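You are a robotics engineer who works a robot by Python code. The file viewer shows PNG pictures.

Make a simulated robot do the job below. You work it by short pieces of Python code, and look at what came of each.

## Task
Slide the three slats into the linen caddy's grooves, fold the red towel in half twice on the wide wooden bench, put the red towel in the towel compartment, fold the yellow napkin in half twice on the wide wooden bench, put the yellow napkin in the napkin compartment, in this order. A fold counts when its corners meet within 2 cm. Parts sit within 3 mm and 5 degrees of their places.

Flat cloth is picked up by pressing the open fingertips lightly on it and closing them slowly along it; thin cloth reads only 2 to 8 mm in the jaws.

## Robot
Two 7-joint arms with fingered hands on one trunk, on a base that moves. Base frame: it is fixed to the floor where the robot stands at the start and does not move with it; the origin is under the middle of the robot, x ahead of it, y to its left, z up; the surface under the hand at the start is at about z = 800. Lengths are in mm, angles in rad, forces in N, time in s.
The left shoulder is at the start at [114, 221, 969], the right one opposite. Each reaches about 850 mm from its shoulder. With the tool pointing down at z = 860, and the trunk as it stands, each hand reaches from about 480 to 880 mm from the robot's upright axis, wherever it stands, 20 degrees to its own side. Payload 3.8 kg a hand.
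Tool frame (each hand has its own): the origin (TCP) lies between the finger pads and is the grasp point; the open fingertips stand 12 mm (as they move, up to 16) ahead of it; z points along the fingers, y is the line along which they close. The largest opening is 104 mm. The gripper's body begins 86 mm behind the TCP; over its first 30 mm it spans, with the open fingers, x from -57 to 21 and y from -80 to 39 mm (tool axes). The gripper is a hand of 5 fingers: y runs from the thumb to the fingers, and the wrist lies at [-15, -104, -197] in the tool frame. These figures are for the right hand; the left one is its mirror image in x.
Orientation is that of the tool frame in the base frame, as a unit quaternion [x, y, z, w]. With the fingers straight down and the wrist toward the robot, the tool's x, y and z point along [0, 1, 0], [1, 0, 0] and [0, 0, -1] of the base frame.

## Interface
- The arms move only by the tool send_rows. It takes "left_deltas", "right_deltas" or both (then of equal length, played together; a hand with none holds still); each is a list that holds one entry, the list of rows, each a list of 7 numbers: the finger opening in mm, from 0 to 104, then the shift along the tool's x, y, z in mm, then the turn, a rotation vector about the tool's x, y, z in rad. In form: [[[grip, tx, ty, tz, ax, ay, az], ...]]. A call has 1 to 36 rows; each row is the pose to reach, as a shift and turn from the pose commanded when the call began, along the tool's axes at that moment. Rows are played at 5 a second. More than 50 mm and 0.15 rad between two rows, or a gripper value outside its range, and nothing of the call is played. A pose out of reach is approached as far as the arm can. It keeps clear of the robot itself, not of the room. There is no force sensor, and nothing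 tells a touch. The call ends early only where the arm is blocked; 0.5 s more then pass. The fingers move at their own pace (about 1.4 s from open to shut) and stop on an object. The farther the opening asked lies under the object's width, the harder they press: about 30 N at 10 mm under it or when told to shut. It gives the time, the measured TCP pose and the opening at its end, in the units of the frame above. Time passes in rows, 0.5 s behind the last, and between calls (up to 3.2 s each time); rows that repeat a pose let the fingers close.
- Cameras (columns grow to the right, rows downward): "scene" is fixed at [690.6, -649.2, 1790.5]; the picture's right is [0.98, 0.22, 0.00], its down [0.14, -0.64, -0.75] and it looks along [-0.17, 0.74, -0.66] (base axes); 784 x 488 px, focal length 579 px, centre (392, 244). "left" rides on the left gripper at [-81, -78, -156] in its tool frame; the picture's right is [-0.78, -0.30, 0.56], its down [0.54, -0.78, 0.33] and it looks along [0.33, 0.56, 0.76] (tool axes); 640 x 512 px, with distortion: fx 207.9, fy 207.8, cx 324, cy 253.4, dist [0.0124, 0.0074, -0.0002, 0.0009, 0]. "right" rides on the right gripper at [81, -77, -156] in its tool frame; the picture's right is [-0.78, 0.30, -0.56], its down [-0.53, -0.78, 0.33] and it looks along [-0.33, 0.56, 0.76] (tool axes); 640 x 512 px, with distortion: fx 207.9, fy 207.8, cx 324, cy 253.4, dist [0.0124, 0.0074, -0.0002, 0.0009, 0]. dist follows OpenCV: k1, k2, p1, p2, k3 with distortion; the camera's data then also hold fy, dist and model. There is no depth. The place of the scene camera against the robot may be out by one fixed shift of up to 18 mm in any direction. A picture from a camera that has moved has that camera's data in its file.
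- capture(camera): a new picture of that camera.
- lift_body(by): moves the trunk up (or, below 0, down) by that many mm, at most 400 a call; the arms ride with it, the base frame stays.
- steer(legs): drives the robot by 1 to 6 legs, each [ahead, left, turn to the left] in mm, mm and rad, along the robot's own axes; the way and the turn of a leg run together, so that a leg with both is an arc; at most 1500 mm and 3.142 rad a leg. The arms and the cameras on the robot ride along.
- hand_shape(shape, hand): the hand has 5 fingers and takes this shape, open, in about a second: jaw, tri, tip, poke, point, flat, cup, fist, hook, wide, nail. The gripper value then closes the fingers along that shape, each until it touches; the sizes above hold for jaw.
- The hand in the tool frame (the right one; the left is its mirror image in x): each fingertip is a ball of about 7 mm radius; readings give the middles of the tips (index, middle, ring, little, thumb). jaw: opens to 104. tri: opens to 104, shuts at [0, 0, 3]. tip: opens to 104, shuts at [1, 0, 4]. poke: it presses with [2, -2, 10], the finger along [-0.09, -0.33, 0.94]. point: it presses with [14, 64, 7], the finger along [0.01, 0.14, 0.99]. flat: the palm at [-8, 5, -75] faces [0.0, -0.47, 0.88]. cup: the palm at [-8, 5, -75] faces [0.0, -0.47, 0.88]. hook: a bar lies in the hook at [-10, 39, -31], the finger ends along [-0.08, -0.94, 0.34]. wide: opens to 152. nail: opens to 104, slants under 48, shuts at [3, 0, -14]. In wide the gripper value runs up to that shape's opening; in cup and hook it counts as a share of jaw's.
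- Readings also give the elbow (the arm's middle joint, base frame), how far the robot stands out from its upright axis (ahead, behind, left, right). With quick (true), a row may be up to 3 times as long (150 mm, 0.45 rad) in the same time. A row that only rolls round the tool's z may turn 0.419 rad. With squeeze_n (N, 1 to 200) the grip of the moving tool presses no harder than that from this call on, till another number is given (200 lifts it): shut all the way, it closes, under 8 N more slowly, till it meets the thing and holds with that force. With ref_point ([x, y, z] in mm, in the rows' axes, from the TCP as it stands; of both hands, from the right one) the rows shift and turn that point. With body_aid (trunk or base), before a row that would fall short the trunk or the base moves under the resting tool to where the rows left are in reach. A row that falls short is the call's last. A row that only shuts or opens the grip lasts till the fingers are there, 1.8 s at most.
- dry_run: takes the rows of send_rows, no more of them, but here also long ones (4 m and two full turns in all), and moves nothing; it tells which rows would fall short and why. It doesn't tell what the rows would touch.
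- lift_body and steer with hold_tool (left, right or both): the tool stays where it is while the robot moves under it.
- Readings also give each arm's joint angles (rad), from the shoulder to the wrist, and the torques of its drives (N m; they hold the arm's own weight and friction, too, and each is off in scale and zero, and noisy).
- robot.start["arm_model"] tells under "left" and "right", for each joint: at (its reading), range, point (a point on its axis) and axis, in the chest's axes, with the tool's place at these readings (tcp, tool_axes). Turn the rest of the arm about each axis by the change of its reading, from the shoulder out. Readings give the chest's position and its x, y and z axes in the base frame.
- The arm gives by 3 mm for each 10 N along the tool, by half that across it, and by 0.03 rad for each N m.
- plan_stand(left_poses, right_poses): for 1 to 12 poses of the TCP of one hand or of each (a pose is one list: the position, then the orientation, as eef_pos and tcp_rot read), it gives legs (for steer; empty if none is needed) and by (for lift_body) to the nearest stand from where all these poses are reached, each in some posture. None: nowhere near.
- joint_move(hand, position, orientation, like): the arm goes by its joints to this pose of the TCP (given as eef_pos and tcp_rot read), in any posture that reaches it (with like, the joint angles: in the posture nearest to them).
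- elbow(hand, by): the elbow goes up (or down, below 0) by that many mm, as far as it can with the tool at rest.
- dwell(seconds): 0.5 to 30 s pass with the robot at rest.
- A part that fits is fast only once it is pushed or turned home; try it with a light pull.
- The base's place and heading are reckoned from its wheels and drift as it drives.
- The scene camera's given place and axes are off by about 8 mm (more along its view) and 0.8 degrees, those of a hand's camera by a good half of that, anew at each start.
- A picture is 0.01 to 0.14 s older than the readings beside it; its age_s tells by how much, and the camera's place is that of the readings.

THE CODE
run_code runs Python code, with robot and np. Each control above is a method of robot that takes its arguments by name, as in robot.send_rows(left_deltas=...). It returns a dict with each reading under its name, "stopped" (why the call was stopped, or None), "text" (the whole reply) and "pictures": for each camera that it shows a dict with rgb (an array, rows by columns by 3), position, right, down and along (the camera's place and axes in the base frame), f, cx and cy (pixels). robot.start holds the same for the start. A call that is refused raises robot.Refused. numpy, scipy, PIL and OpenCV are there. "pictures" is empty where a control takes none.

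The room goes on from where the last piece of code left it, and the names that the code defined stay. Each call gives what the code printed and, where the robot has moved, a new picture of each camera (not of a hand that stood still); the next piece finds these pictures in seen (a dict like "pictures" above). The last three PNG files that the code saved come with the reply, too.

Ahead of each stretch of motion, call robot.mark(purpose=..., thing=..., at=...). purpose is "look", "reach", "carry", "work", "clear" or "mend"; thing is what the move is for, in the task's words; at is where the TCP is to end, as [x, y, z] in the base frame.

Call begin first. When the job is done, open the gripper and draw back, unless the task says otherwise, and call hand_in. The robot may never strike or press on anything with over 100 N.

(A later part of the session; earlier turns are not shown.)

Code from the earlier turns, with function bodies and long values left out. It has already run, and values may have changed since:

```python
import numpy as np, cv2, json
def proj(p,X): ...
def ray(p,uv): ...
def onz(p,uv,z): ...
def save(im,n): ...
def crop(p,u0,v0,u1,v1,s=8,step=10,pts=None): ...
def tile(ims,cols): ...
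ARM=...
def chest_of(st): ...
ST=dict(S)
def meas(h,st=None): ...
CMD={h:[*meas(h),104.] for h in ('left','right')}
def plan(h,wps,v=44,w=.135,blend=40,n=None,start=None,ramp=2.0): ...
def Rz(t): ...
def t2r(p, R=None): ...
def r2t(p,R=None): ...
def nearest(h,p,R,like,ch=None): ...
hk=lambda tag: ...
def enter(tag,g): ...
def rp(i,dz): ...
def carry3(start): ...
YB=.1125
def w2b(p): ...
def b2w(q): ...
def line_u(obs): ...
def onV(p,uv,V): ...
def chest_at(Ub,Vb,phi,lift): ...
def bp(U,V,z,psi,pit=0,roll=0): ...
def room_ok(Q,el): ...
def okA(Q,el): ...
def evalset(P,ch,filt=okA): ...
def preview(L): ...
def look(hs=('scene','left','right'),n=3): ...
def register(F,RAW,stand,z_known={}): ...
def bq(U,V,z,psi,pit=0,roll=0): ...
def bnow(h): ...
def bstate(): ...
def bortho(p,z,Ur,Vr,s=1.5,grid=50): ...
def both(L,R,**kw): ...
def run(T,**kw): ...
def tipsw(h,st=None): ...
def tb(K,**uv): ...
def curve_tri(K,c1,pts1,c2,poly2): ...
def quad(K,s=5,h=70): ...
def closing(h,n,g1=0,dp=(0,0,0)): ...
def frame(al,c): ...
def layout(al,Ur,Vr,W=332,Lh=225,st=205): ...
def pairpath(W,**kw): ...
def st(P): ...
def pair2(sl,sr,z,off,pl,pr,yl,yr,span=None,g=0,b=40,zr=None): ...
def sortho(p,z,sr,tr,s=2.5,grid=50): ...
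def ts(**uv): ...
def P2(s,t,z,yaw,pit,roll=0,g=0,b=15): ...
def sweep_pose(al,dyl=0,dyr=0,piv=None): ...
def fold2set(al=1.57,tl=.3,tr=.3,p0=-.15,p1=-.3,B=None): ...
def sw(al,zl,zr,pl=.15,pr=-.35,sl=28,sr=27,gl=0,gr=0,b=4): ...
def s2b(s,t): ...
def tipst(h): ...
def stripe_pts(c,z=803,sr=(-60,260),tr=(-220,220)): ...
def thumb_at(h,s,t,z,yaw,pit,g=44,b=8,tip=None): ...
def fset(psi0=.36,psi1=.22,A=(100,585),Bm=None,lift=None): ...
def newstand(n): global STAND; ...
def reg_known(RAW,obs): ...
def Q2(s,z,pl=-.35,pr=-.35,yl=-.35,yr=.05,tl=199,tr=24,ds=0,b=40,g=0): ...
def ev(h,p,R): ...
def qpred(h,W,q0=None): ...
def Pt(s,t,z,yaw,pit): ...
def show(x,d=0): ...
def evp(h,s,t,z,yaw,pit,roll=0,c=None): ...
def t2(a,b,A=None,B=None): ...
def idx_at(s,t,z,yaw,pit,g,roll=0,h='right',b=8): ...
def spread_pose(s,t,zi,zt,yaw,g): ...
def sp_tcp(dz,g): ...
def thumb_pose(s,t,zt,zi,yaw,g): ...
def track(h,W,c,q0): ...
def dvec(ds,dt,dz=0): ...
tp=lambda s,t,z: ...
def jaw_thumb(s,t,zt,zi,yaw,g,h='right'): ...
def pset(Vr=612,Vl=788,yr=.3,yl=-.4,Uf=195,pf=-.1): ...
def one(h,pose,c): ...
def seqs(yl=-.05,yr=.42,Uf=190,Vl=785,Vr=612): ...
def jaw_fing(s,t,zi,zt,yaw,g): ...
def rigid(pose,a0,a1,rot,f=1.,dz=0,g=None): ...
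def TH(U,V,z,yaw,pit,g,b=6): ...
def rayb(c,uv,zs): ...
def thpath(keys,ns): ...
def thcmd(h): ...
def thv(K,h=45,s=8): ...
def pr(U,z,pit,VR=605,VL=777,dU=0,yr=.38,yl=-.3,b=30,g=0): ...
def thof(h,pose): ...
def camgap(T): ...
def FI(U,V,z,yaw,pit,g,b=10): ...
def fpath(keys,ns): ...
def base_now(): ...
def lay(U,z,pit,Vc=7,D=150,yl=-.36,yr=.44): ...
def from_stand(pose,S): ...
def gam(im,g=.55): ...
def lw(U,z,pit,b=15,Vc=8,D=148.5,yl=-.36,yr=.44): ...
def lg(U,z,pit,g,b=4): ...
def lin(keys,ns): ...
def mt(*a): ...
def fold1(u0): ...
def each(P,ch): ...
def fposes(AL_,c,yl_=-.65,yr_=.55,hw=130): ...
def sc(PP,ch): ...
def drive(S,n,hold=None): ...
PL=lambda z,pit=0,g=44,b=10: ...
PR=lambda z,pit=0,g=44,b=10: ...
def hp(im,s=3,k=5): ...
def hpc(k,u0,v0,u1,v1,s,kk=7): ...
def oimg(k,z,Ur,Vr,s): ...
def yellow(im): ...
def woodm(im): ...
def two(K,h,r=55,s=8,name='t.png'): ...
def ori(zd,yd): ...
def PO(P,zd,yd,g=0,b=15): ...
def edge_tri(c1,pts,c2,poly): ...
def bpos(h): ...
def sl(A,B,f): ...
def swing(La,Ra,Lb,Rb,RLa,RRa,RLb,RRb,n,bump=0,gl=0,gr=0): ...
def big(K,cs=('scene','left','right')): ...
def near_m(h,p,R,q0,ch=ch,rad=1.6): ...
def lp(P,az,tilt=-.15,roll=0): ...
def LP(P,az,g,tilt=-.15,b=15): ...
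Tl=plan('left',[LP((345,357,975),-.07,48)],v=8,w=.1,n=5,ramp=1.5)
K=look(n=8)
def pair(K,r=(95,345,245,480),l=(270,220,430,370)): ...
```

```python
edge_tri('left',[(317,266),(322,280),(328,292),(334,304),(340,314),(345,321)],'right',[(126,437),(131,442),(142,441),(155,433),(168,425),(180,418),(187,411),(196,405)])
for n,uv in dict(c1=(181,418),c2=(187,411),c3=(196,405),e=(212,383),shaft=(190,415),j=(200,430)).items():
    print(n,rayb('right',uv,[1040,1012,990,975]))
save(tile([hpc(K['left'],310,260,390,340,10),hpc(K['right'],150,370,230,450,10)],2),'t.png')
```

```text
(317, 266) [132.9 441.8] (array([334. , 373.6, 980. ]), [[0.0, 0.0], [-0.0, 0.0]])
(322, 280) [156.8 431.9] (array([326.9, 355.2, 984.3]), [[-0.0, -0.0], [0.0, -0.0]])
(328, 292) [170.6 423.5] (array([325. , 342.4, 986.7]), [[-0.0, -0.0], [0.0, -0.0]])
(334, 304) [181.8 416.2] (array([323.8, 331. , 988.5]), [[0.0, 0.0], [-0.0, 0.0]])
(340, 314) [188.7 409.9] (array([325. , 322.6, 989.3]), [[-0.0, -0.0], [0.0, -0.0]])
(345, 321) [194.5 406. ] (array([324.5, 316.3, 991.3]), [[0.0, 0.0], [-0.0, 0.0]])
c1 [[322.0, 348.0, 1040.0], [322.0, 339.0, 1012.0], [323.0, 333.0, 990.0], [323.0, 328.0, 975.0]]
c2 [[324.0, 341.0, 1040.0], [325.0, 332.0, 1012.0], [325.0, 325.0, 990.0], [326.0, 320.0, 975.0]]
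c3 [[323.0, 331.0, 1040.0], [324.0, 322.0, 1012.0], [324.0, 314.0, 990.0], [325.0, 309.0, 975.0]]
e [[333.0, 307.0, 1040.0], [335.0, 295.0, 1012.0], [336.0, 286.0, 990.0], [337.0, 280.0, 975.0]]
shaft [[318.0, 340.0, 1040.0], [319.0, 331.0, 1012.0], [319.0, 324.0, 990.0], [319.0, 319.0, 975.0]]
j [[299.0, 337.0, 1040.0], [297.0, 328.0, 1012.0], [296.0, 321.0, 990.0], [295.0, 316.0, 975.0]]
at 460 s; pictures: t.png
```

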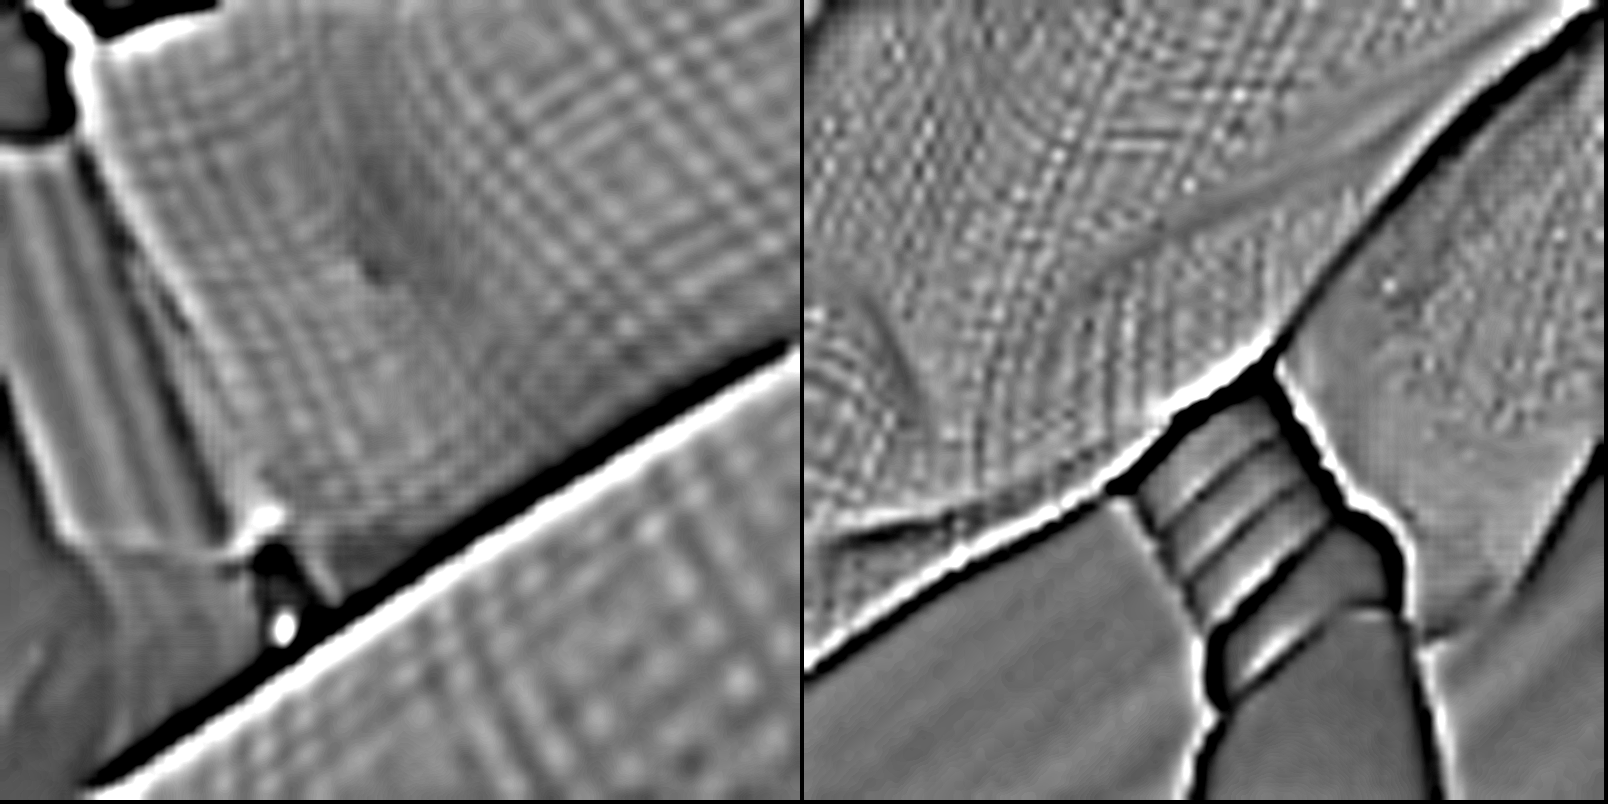

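```python
print(ST['trunk travel left (down, up)'],base_now())
qR=np.array(ST['right_joint angles']);qL=np.array(ST['left_joint angles'])
S0=base_now()
def maxyaw(P,pit,ch,mg=.12,roll=0):
    b=None
    for y in np.arange(-.6,-2.6,-.1):
        if near_m('right',*bp(*P,y,pit,roll),qR,ch,rad=2.5)[0]>=mg: b=y
        else: break
    return None if b is None else round(b,1)
def maxaz(P,tilt,ch,mg=.12):
    b=None
    for a in np.arange(-.6,1.6,.1):
        if near_m('left',*lp(P,a,tilt),qL,ch,rad=2.5)[0]>=mg: b=a
        elif b is not None: break
    return None if b is None else round(b,1)
import time;t0=time.time()
for lift in (130,220,300):
    ch=chest_at(*S0,lift)
    for U,V in [(335,295),(270,295),(335,200),(270,200),(270,400)]:
        print(lift,(U,V),[maxyaw((U,V,1245),p,ch) for p in (-.4,0,.3)],[maxaz((U+10,V+55,1000),t,ch) for t in (-.3,0,.2)],round(time.time()-t0))
```

```text
[-208.0, 249.0] (np.float64(-265.52614983843216), np.float64(394.2918320417486), -0.13066114301151605)
130 (335, 295) [np.float64(-1.0), np.float64(-0.7), None] [np.float64(0.1), np.float64(0.1), np.float64(-0.3)] 0
130 (270, 295) [np.float64(-1.1), np.float64(-1.2), np.float64(-1.1)] [np.float64(-0.0), np.float64(0.1), np.float64(-0.5)] 0
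130 (335, 200) [np.float64(-1.3), np.float64(-1.0), None] [np.float64(-0.1), np.float64(-0.2), np.float64(-0.3)] 1
130 (270, 200) [np.float64(-1.3), np.float64(-1.4), np.float64(-1.3)] [np.float64(-0.2), np.float64(-0.1), np.float64(-0.6)] 1
130 (270, 400) [np.float64(-0.8), np.float64(-0.7), None] [np.float64(0.2), np.float64(0.4), np.float64(-0.4)] 1
220 (335, 295) [np.float64(-1.0), np.float64(-0.8), None] [np.float64(0.2), np.float64(0.1), np.float64(-0.0)] 1
220 (270, 295) [np.float64(-1.2), np.float64(-1.4), np.float64(-1.6)] [np.float64(0.1), np.float64(-0.3), np.float64(-0.2)] 2
220 (335, 200) [np.float64(-1.3), np.float64(-1.1), None] [np.float64(-0.2), np.float64(-0.3), np.float64(-0.4)] 2
220 (270, 200) [np.float64(-1.4), np.float64(-1.6), np.float64(-1.8)] [np.float64(-0.2), np.float64(-0.2), np.float64(-0.2)] 2
220 (270, 400) [np.float64(-0.8), np.float64(-0.9), np.float64(-0.6)] [np.float64(0.4), np.float64(-0.3), np.float64(-0.1)] 2
300 (335, 295) [np.float64(-1.1), np.float64(-1.1), np.float64(-0.6)] [np.float64(-0.0), np.float64(-0.1), np.float64(-0.3)] 2
300 (270, 295) [np.float64(-1.3), np.float64(-1.6), np.float64(-2.2)] [np.float64(0.1), np.float64(0.1), np.float64(-0.0)] 3
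300 (335, 200) [np.float64(-1.3), np.float64(-1.3), np.float64(-1.1)] [np.float64(-0.3), np.float64(-0.4), None] 3
300 (270, 200) [np.float64(-1.5), np.float64(-1.8), np.float64(-2.5)] [np.float64(-0.2), np.float64(-0.3), np.float64(-0.4)] 3
300 (270, 400) [np.float64(-0.9), np.float64(-1.0), np.float64(-1.3)] [np.float64(0.2), np.float64(-0.0), np.float64(0.3)] 4
at 460 s; pictures: none, as the robot has not moved
```

```python
def diagpose(C,faz,al_,tau,df=20,du=20,dn=0):
    f=np.array([np.cos(faz),np.sin(faz),0]);n=np.array([-np.sin(faz),np.cos(faz),0]);u=np.array([0,0,1.])
    z=np.cos(tau)*(-n*np.cos(al_)+f*np.sin(al_))+u*np.sin(tau)
    return b2w(np.array(C,float)+f*df+u*du+n*dn),ori(z,n)
def rot2(v,a): return Rz(a)[:2,:2]@np.array(v,float)
for lift,zr in ((130,1295),(130,1320),(210,1350),(210,1390)):
    ch=chest_at(*S0,lift)
    for yaw in (-.92,-.7):
        C=[*(np.array([335,295])+rot2((-2,53),yaw+.92)),zr-265];faz=.8+yaw+.92
        mr=near_m('right',*bp(335,295,zr,yaw,-.42),qR,ch)[0]
        o=[]
        for al_,tau in ((.6,.55),(.5,.7),(.35,.7)):
            p,R=diagpose(C,faz,al_,tau);m,q=near_m('left',p,R,qL,ch,rad=2.5)
            if q is None:o.append(None);continue
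            q,el=nearest('left',p,R,q,ch);o.append((m,w2b(el).round().astype(int).tolist(),int(w2b(p+R@ARM['left']['wt'])[2])))
        print(lift,zr,yaw,mr,o)
```

```text
130 1295 -0.92 0.17 [(0.02, [-78, 476, 890], 882), (0.09, [-37, 502, 899], 854), (0.09, [-27, 532, 894], 847)]
130 1295 -0.7 0.37 [(0.16, [24, 552, 932], 882), (0.1, [42, 560, 951], 854), (0.15, [49, 590, 955], 847)]
130 1320 -0.92 -0.1 [(0.07, [35, 590, 938], 907), (0.07, [-43, 498, 898], 879), (0.07, [-32, 529, 892], 872)]
130 1320 -0.7 0.33 [(0.22, [24, 556, 932], 907), (0.16, [38, 567, 945], 879), (0.2, [51, 600, 957], 872)]
210 1350 -0.92 -0.05 [(0.08, [-57, 492, 1012], 937), None, None]
210 1350 -0.7 0.35 [None, None, None]
210 1390 -0.92 -1 [(0.03, [-74, 480, 1007], 977), (0.12, [-31, 497, 1034], 949), (0.16, [-27, 518, 1026], 942)]
210 1390 -0.7 0.23 [(0.02, [2, 529, 1055], 977), None, None]
at 460 s; pictures: none, as the robot has not moved
```

```python
ch=chest_of(ST)
for zr,yaw in ((1325,-.7),(1325,-.55),(1335,-.4)):
    C=[*(np.array([335,295])+rot2((-2,53),yaw+.92)),zr-265];faz=.8+yaw+.92
    print(zr,yaw,near_m('right',*bp(335,295,zr,yaw,-.42),qR,ch),np.round(C))
    for al_,tau in ((.7,.45),(.6,.55),(.5,.65)):
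        p,R=diagpose(C,faz,al_,tau);print('  ',al_,tau,near_m('left',p,R,qL,ch,rad=2.5))
print(qL)
```

```text
1325 -0.7 (0.34, array([ 2.58, -0.06, -1.88,  0.85,  1.38, -1.65,  1.26])) [ 321.  346. 1060.]
   0.7 0.45 (0.25, array([ 0.88, -0.11, -0.93,  1.16, -1.76, -1.76,  2.75]))
   0.6 0.55 (0.24, array([ 0.92, -0.  , -1.03,  1.15, -1.78, -1.75,  2.76]))
   0.5 0.65 (0.22, array([ 0.98,  0.07, -1.13,  1.1 , -1.82, -1.76,  2.78]))
1325 -0.55 (0.4, array([ 2.54,  0.07, -1.73,  1.02,  1.27, -1.61,  1.21])) [ 314.  344. 1060.]
   0.7 0.45 (0.16, array([ 0.9 , -0.22, -0.85,  1.02, -1.87, -1.85,  2.71]))
   0.6 0.55 (0.25, array([ 0.85, -0.15, -0.85,  1.05, -2.01, -1.76,  2.71]))
   0.5 0.65 (0.28, array([ 0.86, -0.06, -0.89,  1.04, -2.09, -1.72,  2.71]))
1335 -0.4 (0.45, array([ 2.52,  0.16, -1.65,  1.09,  1.25, -1.54,  1.11])) [ 307.  340. 1070.]
   0.7 0.45 (0.07, array([ 0.95, -0.32, -0.77,  0.88, -1.97, -1.94,  2.65]))
   0.6 0.55 (0.16, array([ 0.9 , -0.22, -0.82,  0.95, -2.07, -1.85,  2.61]))
   0.5 0.65 (0.24, array([ 0.87, -0.14, -0.82,  0.99, -2.19, -1.77,  2.59]))
[ 0.84 -0.02 -0.98  1.5  -0.96 -1.79  2.76]
at 460 s; pictures: none, as the robot has not moved
```

```python
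C=np.array([321,346,1060.]);faz=1.03
pre=(*t2r(*diagpose(C,faz,.6,.55,du=-22,dn=5)),44,10)
Tl=plan('left',[pre],v=12,w=.1,n=12,ramp=2.5)
Tr=plan('right',[(*bq(335,295,1325,-.69,-.42),0,10)],v=20,w=.1,n=8)
for q in qpred('left',Tl[2::3]): print(q)
print([int(w2b(r2t(p+R@ARM['left']['wt']))[2]) for p,R,_ in Tl], camgap({'left':Tl,'right':Tr+[Tr[-1]]*4}))
robot.mark(purpose='reach',thing='yellow napkin',at=[float(x) for x in Tl[-1][0]])
print(run({'left':Tl,'right':Tr}));print(w2b(r2t(np.array(ST['left_elbow']))))
```

```text
(array([ 0.88,  0.  , -1.07,  1.44, -1.05, -1.83,  2.79]), array([ 15., 559., 918.]))
(array([ 0.93,  0.01, -1.17,  1.29, -1.25, -1.88,  2.82]), array([ 24., 559., 927.]))
(array([ 0.98,  0.02, -1.24,  1.14, -1.45, -1.91,  2.83]), array([ 32., 559., 935.]))
(array([ 1.  ,  0.02, -1.26,  1.04, -1.58, -1.92,  2.84]), array([ 36., 560., 940.]))
[986, 978, 964, 949, 935, 922, 909, 897, 886, 877, 872, 870] 355.3378039677341
left pos [ 621.4  438.4 1036.8] err [ 2.8 -0.  -1.2] rot err [-0.0, -0.01, -0.005] grip 44.2 q [0.974, 0.003, -1.199, 1.025, -1.642, -1.892, 2.859] elbow [301.9, 594.0, 935.9]
right pos [ 633.6  366.3 1323.6] err [-0.7 -2.7 -1.4] rot err [0.004, -0.001, -0.005] grip 2.0 q [2.386, -0.03, -1.475, 0.871, 0.942, -1.817, 1.192] elbow [306.9, 218.2, 1308.1]
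chest [41.5, 405.9, 1134.3] bow 0.162 base [26.5, 401.4, -0.02] t 463.3
True
[ 29.46 555.3  935.9 ]
at 463 s; pictures: scene, right, left
```

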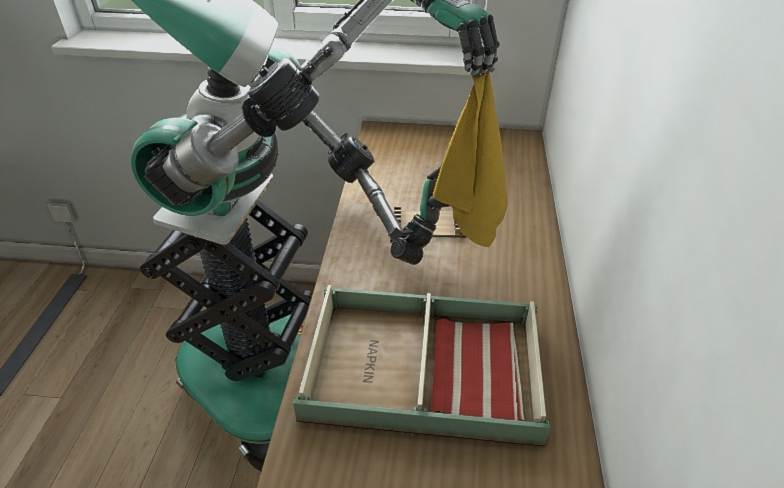

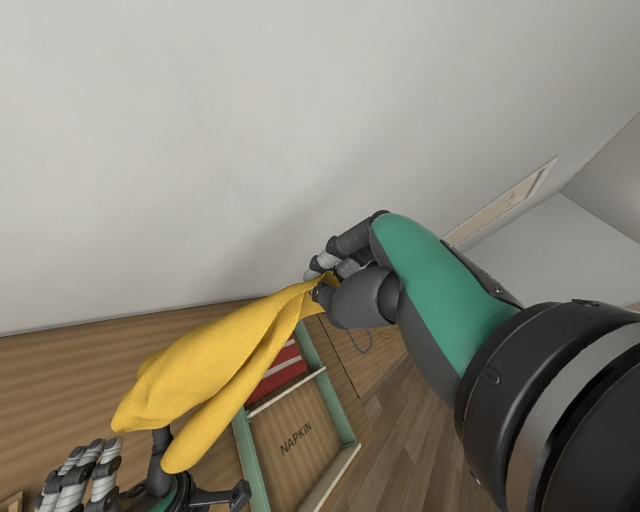

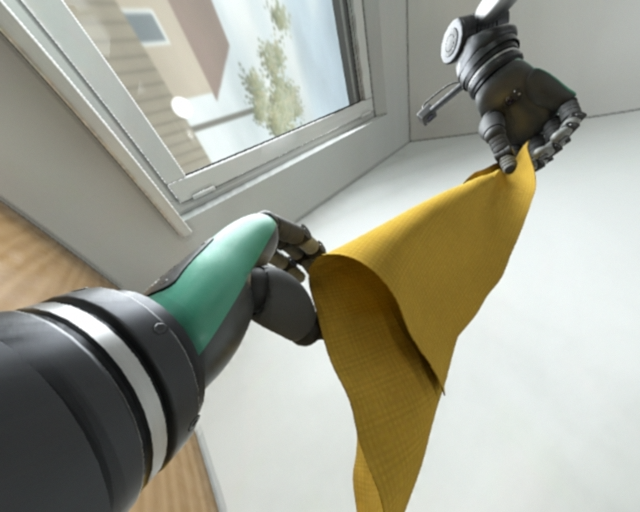

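```python
K=look(n=8)
pair(K,r=(85,345,245,500),l=(270,190,480,390))
save(gam(crop(K['scene'],340,40,530,290,s=4,step=20),.6),'v.png')
```

```text
[array([ 321.,  384., 1058.]), array([ 326.,  395., 1046.]), array([ 330.,  405., 1033.]), array([ 323.,  415., 1019.]), array([ 343.,  341., 1023.])]
[[115.6, 444.4], [98.1, 448.9], [80.0, 455.2], [60.7, 474.6], [156.7, 407.4]]
at 465 s; pictures: u.png, t.png, v.png
```

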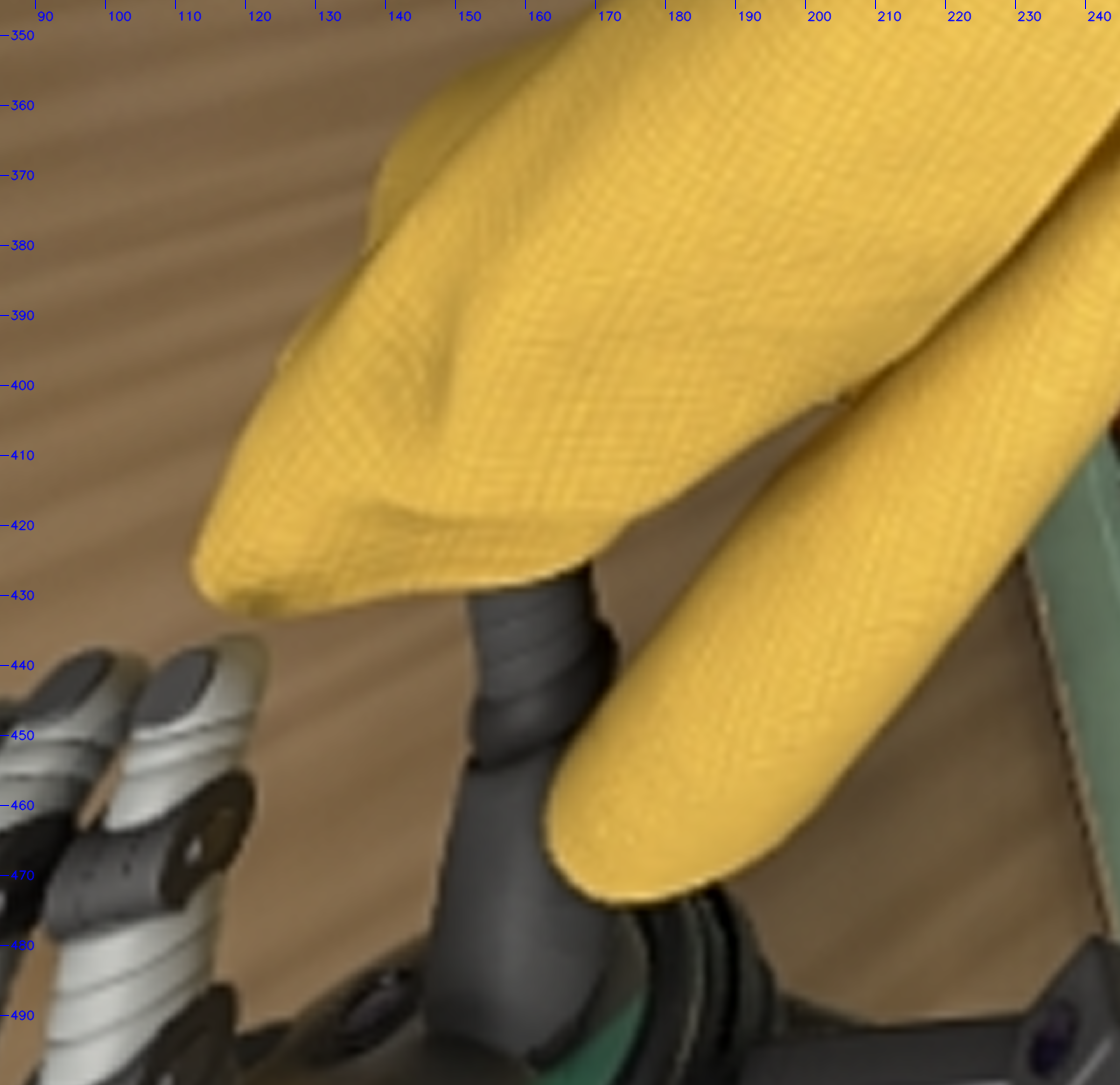

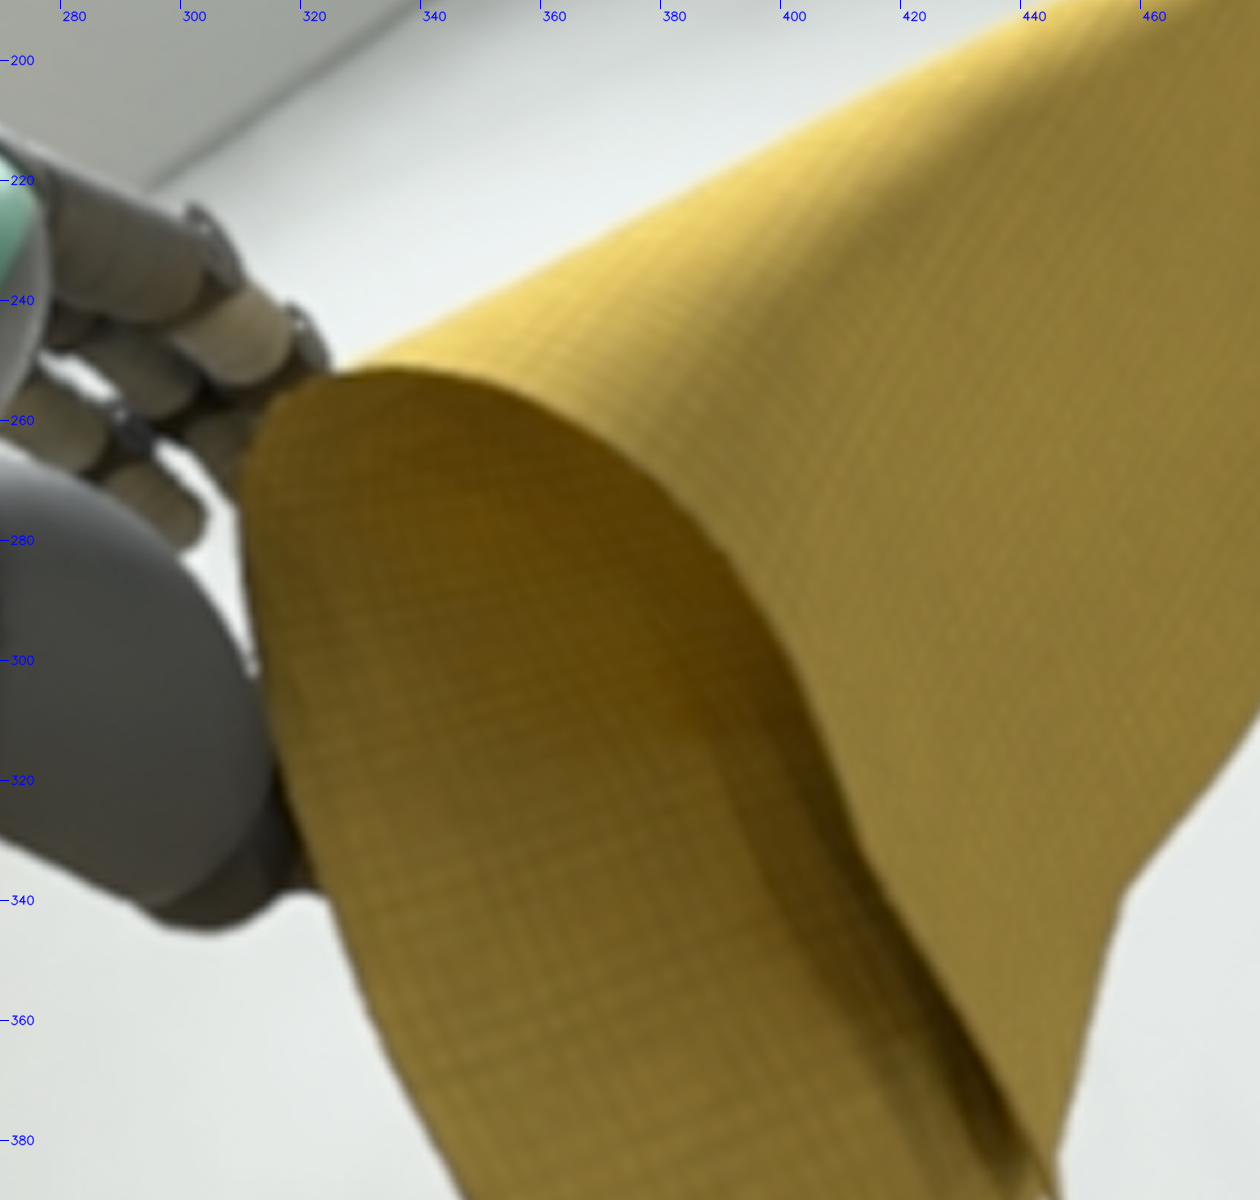

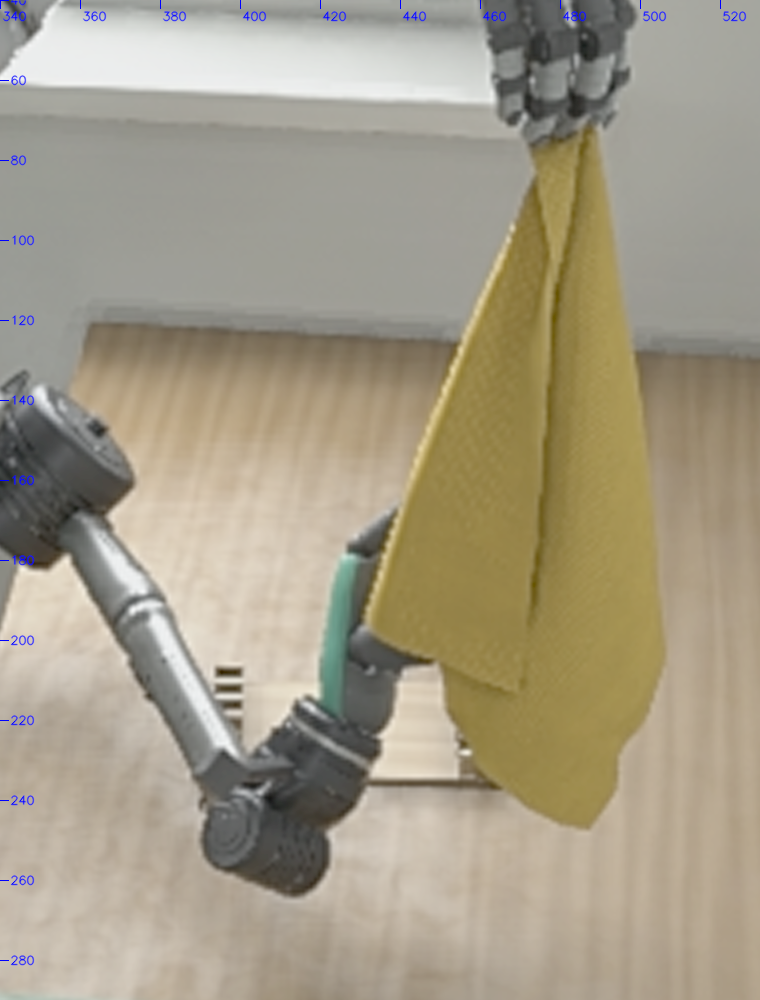

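```python
for n,uv,z in (('corner',(169,424.5),1060),('crease',(174,419.5),1081),('crease mid',(160,418.5),1079),('crease end',(145,418),1076),('hem1',(155,428.5),1058),('hem2',(140,430),1056),('fold',(118,432),1049),('fold2',(112,426),1047),('edge2',(190,410),1105)):
    print(n,rayb('right',uv,[z-6,z,z+6]))
print(w2b(meas('left')[0]).round(1), (Rz(-YB)@meas('left')[1]).round(2))
```

```text
corner [[314.0, 338.0, 1054.0], [313.0, 340.0, 1060.0], [313.0, 341.0, 1066.0]]
crease [[315.0, 338.0, 1075.0], [314.0, 340.0, 1081.0], [313.0, 342.0, 1087.0]]
crease mid [[323.0, 351.0, 1073.0], [322.0, 352.0, 1079.0], [321.0, 353.0, 1085.0]]
crease end [[331.0, 363.0, 1070.0], [330.0, 364.0, 1076.0], [329.0, 365.0, 1082.0]]
hem1 [[317.0, 351.0, 1052.0], [317.0, 352.0, 1058.0], [316.0, 354.0, 1064.0]]
hem2 [[324.0, 364.0, 1050.0], [323.0, 365.0, 1056.0], [322.0, 366.0, 1062.0]]
fold [[333.0, 380.0, 1043.0], [332.0, 381.0, 1049.0], [331.0, 382.0, 1055.0]]
fold2 [[342.0, 384.0, 1041.0], [341.0, 385.0, 1047.0], [340.0, 386.0, 1053.0]]
edge2 [[314.0, 329.0, 1099.0], [313.0, 331.0, 1105.0], [313.0, 333.0, 1111.0]]
[ 331.2  365.9 1036.8] [[ 0.39 -0.36  0.85]
 [ 0.63  0.78  0.05]
 [-0.67  0.51  0.53]]
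at 465 s; pictures: none, as the robot has not moved
```

```python
Rcur=r2t(CMD['left'][0],CMD['left'][1])[1]
off=w2b(meas('left')[0])-bpos('left');print(off.round(1))
def LQ(P,g,b=8): return (*t2r(b2w(np.array(P,float)-off),Rcur),g,b)
Tl=plan('left',[LQ((324,365,1066),44),LQ((319,364,1082),44)],v=9,w=.1,n=7,ramp=1.5)
robot.mark(purpose='reach',thing='yellow napkin',at=[float(x) for x in Tl[-1][0]])
print(run({'left':Tl}))
```

```text
[ 4.2  0.1 -1.2]
left pos [ 607.7  435.6 1083.9] err [1.  0.4 0.7] rot err [-0.001, -0.009, -0.005] grip 44.2 q [0.993, 0.061, -1.189, 1.222, -1.656, -1.854, 2.704] elbow [310.2, 609.9, 941.9]
chest [41.5, 406.0, 1134.3] bow 0.162 base [26.5, 401.4, -0.02] t 466.2
True
at 466 s; pictures: scene, left
```

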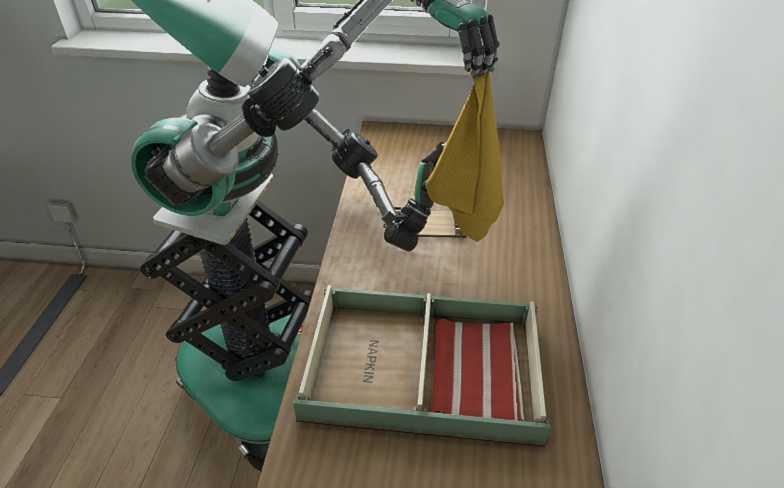

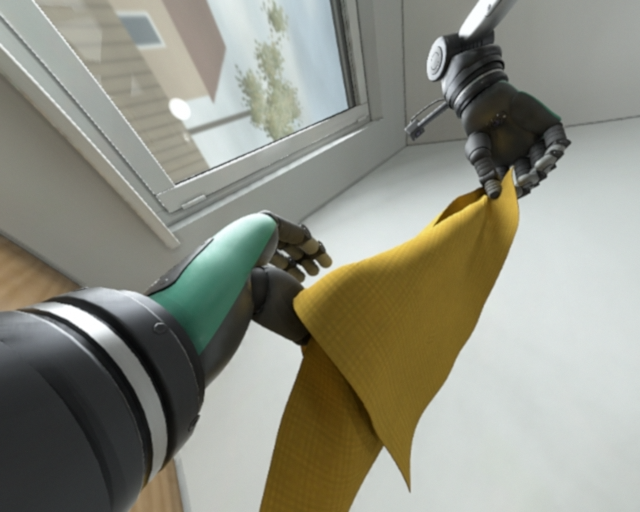

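```python
K=look(n=8)
pair(K,r=(85,365,235,500),l=(270,220,430,370))
for n,uv,z in (('tcp',None,0),): print(proj(K['right'],meas('left')[0][None]).round(1))
```

```text
[array([ 307.,  383., 1105.]), array([ 312.,  394., 1093.]), array([ 316.,  404., 1080.]), array([ 310.,  414., 1066.]), array([ 329.,  340., 1070.])]
[[127.9, 449.6], [108.4, 454.7], [88.1, 461.8], [66.5, 484.0], [169.9, 408.0]]
[[147.  429.5]]
at 467 s; pictures: u.png, t.png
```

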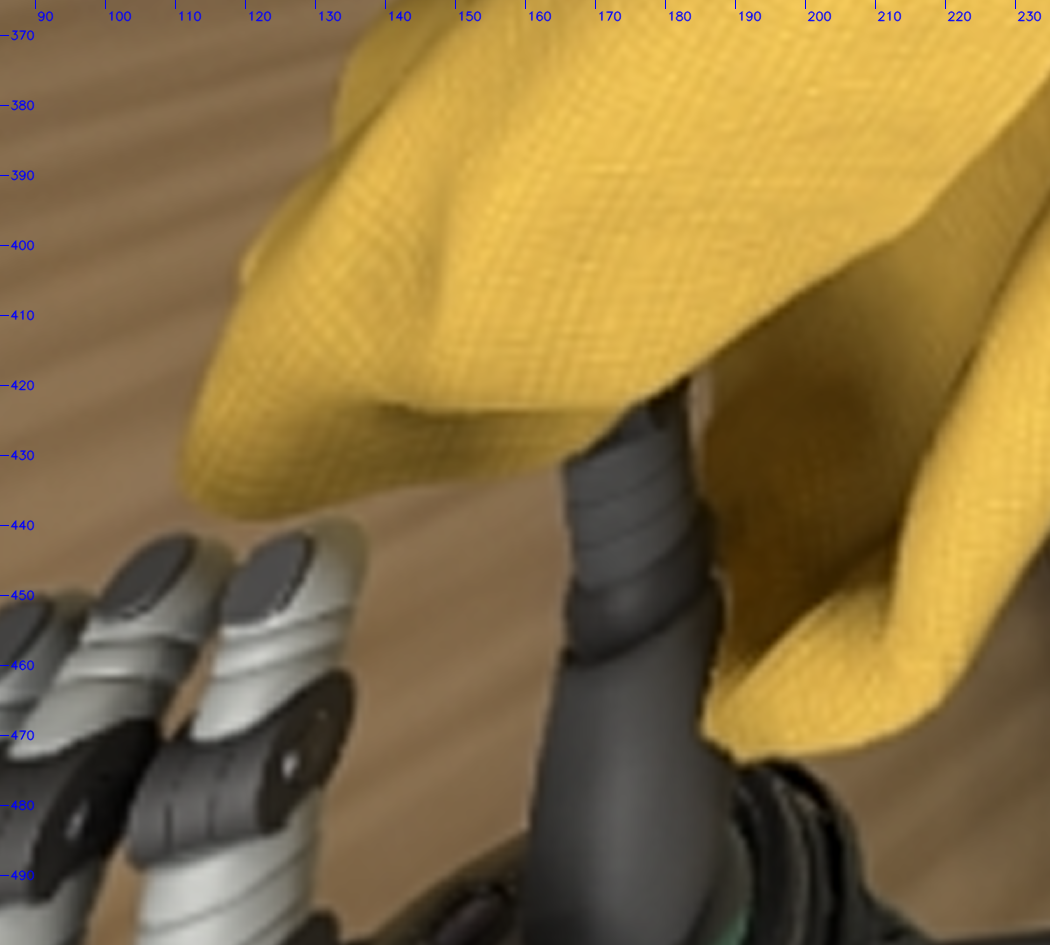

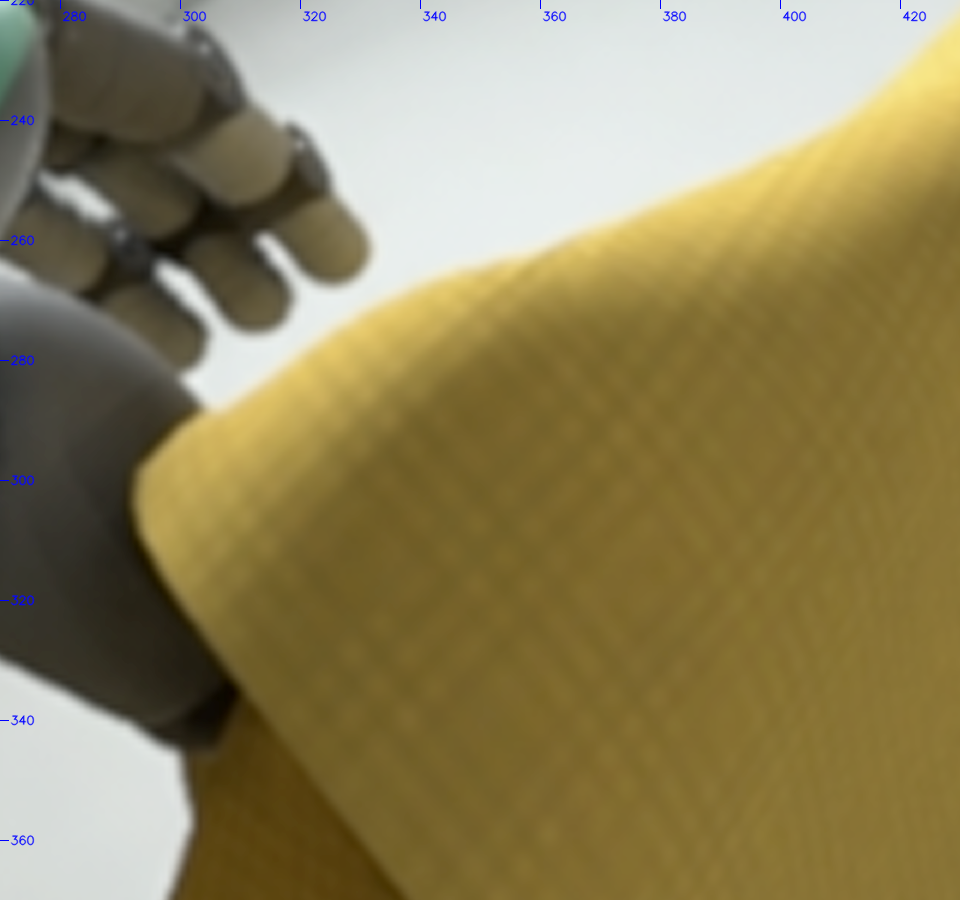

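```python
d=b2w(np.array([321.5,359.5,1081]))-b2w(w2b(meas('left')[0]));dd=t2r(b2w([0,0,0])+d)[0]-t2r(b2w([0,0,0]))[0] if isinstance(t2r(b2w([0,0,0])),tuple) else t2r(b2w([0,0,0])+d)-t2r(b2w([0,0,0]))
print(d,dd)
Tl=closing('left',6,0,dd);Tl+=[Tl[-1]]
print(run({'left':Tl}))
```

```text
[ 4.79 -4.62 -2.9 ] [ 4.78 -4.62 -2.9 ]
left pos [ 613.2  430.7 1080.1] err [ 1.8  0.1 -0.2] rot err [-0.001, -0.009, -0.005] grip 0.0 q [1.002, 0.033, -1.187, 1.169, -1.655, -1.854, 2.728] elbow [312.3, 604.8, 941.5]
chest [41.5, 406.0, 1134.3] bow 0.162 base [26.5, 401.4, -0.02] t 469.1
True
at 469 s; pictures: scene, left
```

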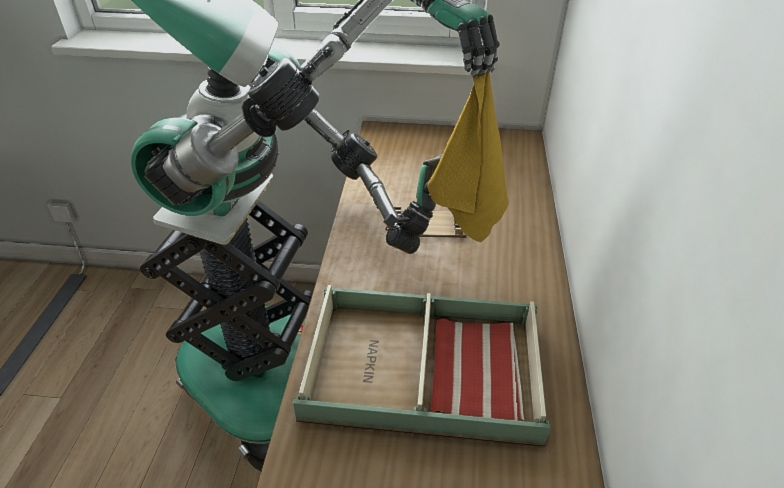

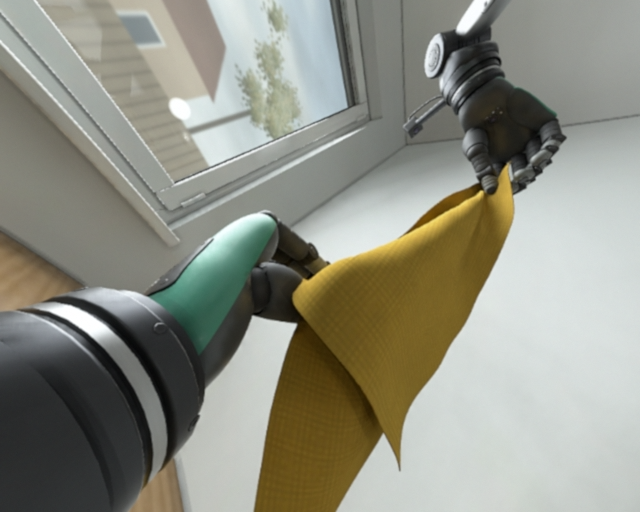

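```python
K=look(n=8)
pair(K,r=(85,365,235,500),l=(270,220,430,370))
```

```text
[array([ 322.,  359., 1089.]), array([ 327.,  369., 1077.]), array([ 331.,  379., 1064.]), array([ 325.,  390., 1048.]), array([ 326.,  353., 1078.])]
[[154.3, 420.4], [139.6, 423.0], [122.9, 429.0], [105.7, 446.2], [158.5, 414.8]]
at 473 s; pictures: u.png, t.png
```

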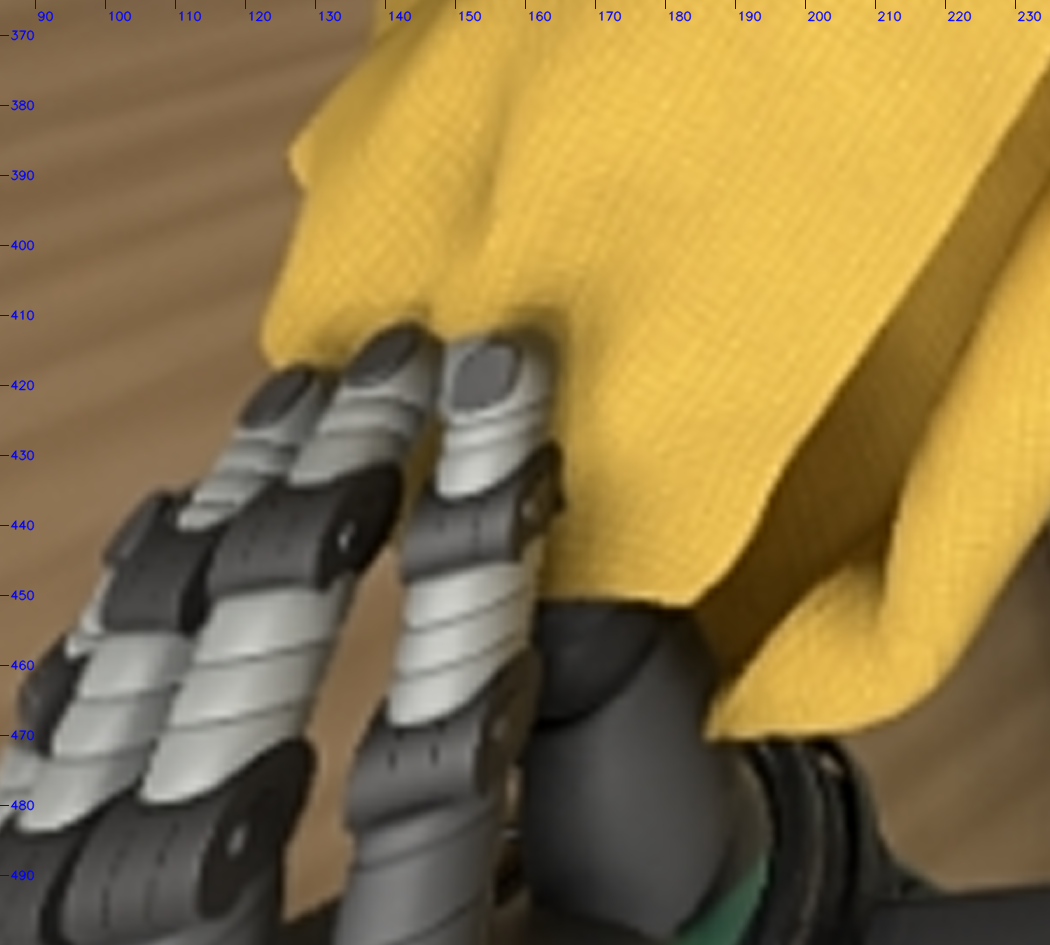

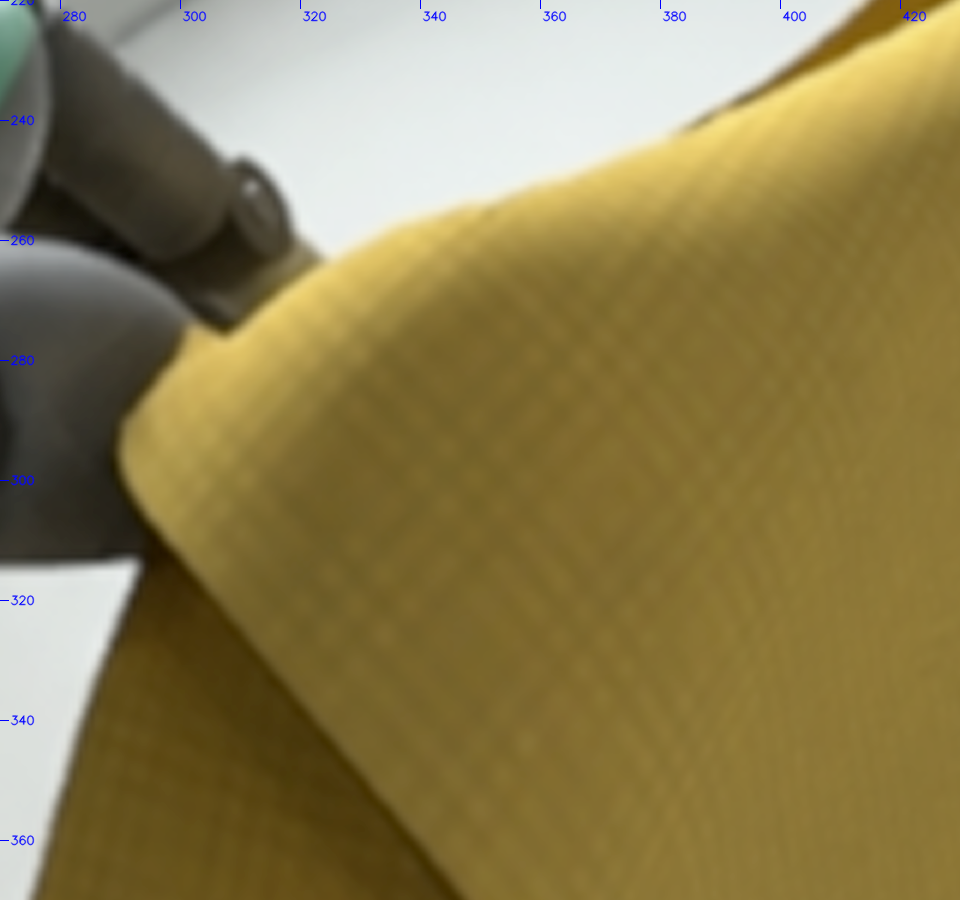

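```python
p,R=meas('left')
def tool_on_plane(c,uv,y=0,h='left'):
    p,R=meas(h);o=R.T@(K[c]['position']-p);v=R.T@ray(K[c],uv)[0];t=(y-o[1])/v[1];return (o+v*t).round(1)
for uv in [(183,451),(191,441),(198,428),(215,405),(160,451),(145,440)]:
    print(uv,[tool_on_plane('right',uv,y).tolist() for y in (-5,0,8)])
print(ST['left_fingertips'],ST['right_fingertips'])
print(np.linalg.norm(meas('left')[0]-meas('right')[0]))
```

```text
(183, 451) [[-30.0, -5.0, -38.0], [-33.4, 0.0, -34.3], [-38.9, 8.0, -28.3]]
(191, 441) [[-39.1, -5.0, -28.7], [-42.3, 0.0, -25.2], [-47.5, 8.0, -19.5]]
(198, 428) [[-47.3, -5.0, -15.9], [-50.4, 0.0, -12.5], [-55.3, 8.0, -7.2]]
(215, 405) [[-67.6, -5.0, 7.0], [-70.2, 0.0, 9.9], [-74.5, 8.0, 14.5]]
(160, 451) [[-4.7, -5.0, -34.7], [-8.6, 0.0, -31.0], [-14.8, 8.0, -25.1]]
(145, 440) [[11.7, -5.0, -21.0], [7.5, 0.0, -17.6], [0.8, 8.0, -12.1]]
[[-5.1, 4.4, 5.3], [11.2, 3.5, 4.2], [28.1, 4.0, 0.8], [42.8, 6.4, -12.1], [-0.2, -7.6, 3.5]] [[8.4, 9.0, 3.8], [-10.7, 6.6, 2.4], [-27.4, 2.8, 1.3], [-42.5, 5.4, -11.5], [0.9, 2.8, -0.5]]
252.67152589874468
at 473 s; pictures: none, as the robot has not moved
```

```python
for uv in [(183,451)]:
    print(rayb('right',uv,[1055,1062,1070,1080]))
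```

```text
[[280.0, 328.0, 1055.0], [280.0, 330.0, 1062.0], [280.0, 333.0, 1070.0], [280.0, 335.0, 1080.0]]
at 473 s; pictures: none, as the robot has not moved
```

```python
def GO(h,al,be,ka,ga):
    n=np.array([np.cos(al),np.sin(al),0]);t=np.array([-n[1],n[0],0]);u=np.array([0,0,1.]);e=-t if h=='left' else t
    d=np.sin(be)*n-np.cos(be)*u;m=np.cos(be)*n+np.sin(be)*u;z0=d*np.cos(ga)+e*np.sin(ga)
    return ori(z0*np.cos(ka)-m*np.sin(ka),m*np.cos(ka)+z0*np.sin(ka))
def fp2(al,c,gr=.15,hw=133):
    n=np.array([np.cos(al),np.sin(al)]);t=np.array([-n[1],n[0]]);c=np.array(c,float);o=[]
    def P(h,s,z,alts): return [(h,(b2w([*(c+n*s+t*(hw if h=='left' else -hw)),z]),GO(h,al,*a))) for a in alts]
    o.append(P('right',22,818,[(1.57,1.05,gr)]));o.append(P('left',45,818,[(1.57,1.05,.785)]))
    o.append(P('right',135,960,[(.3,0,gr),(0,0,gr)]));o.append(P('left',135,940,[(.3,0,.65),(.5,.3,.7)]))
    o.append(P('right',-45,1095,[(.3,0,gr),(0,0,gr)]));o.append(P('left',-45,1072,[(.3,0,.65),(0,0,.65)]))
    return o
t0=time.time();res=[]
for al in (1.35,1.57):
  for cu in (126,175):
    PP=fp2(al,(cu,605));bst=[]
    for Ub in (-270,-330):
      for Vb in (140,200,260,320):
        for ph in (.7,.9,1.1,1.3):
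          for lift in (50,130):
            m=sc(PP,chest_at(Ub,Vb,ph,lift));bst.append((round(float(m),2),Ub,Vb,ph,lift))
    bst.sort(reverse=True);print(al,cu,bst[:6],round(time.time()-t0))
```

```text
1.35 126 [(0.54, -330, 200, 1.1, 130), (0.47, -270, 140, 1.1, 130), (0.43, -330, 140, 1.3, 130), (0.37, -330, 200, 1.3, 130), (0.24, -270, 140, 1.3, 130), (0.19, -330, 200, 0.9, 130)] 2
1.35 175 [(0.5, -270, 200, 1.1, 130), (0.48, -270, 140, 1.3, 130), (0.39, -330, 260, 1.3, 130), (0.37, -270, 200, 1.3, 130), (0.34, -330, 140, 1.3, 50), (0.33, -330, 200, 1.3, 130)] 4
1.57 126 [(0.58, -270, 140, 1.3, 130), (0.21, -330, 140, 1.3, 130), (0.18, -270, 140, 1.1, 130), (-0.0, -330, 200, 0.7, 130), (-0.12, -270, 140, 0.9, 50), (-0.5, -270, 320, 1.3, 130)] 5
1.57 175 [(0.31, -270, 140, 1.3, 130), (0.31, -330, 200, 1.3, 130), (-0.5, -270, 320, 1.3, 130), (-0.5, -270, 320, 1.3, 50), (-0.5, -270, 320, 1.1, 130), (-0.5, -270, 320, 1.1, 50)] 7
at 473 s; pictures: none, as the robot has not moved
```

```python
print(robot.start['stands out'],ST['stands out'])
k=K['scene'];im=gam(crop(k,130,180,360,488,s=4,step=20),.55);save(im,'t.png')
S0=base_now()
for z in (150,200,250):
    pts=[w2b(onz(k,uv,z))[:2] for uv in [(185,345),(177,365),(180,385),(205,413),(240,438),(268,442),(300,320)]]
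    print(z,[(rot2(p-S0[:2],-S0[2])).round().astype(int).tolist() for p in pts])
```

```text
[545.0, 316.0, 573.0, 316.0] [639.0, 386.0, 357.0, 354.0]
150 [[-332, 61], [-316, -24], [-264, -96], [-133, -173], [13, -228], [102, -220], [23, 269]]
200 [[-301, 27], [-285, -56], [-235, -125], [-108, -200], [34, -252], [120, -245], [43, 229]]
250 [[-269, -7], [-254, -87], [-206, -154], [-83, -226], [54, -277], [138, -270], [64, 189]]
at 473 s; pictures: t.png
```

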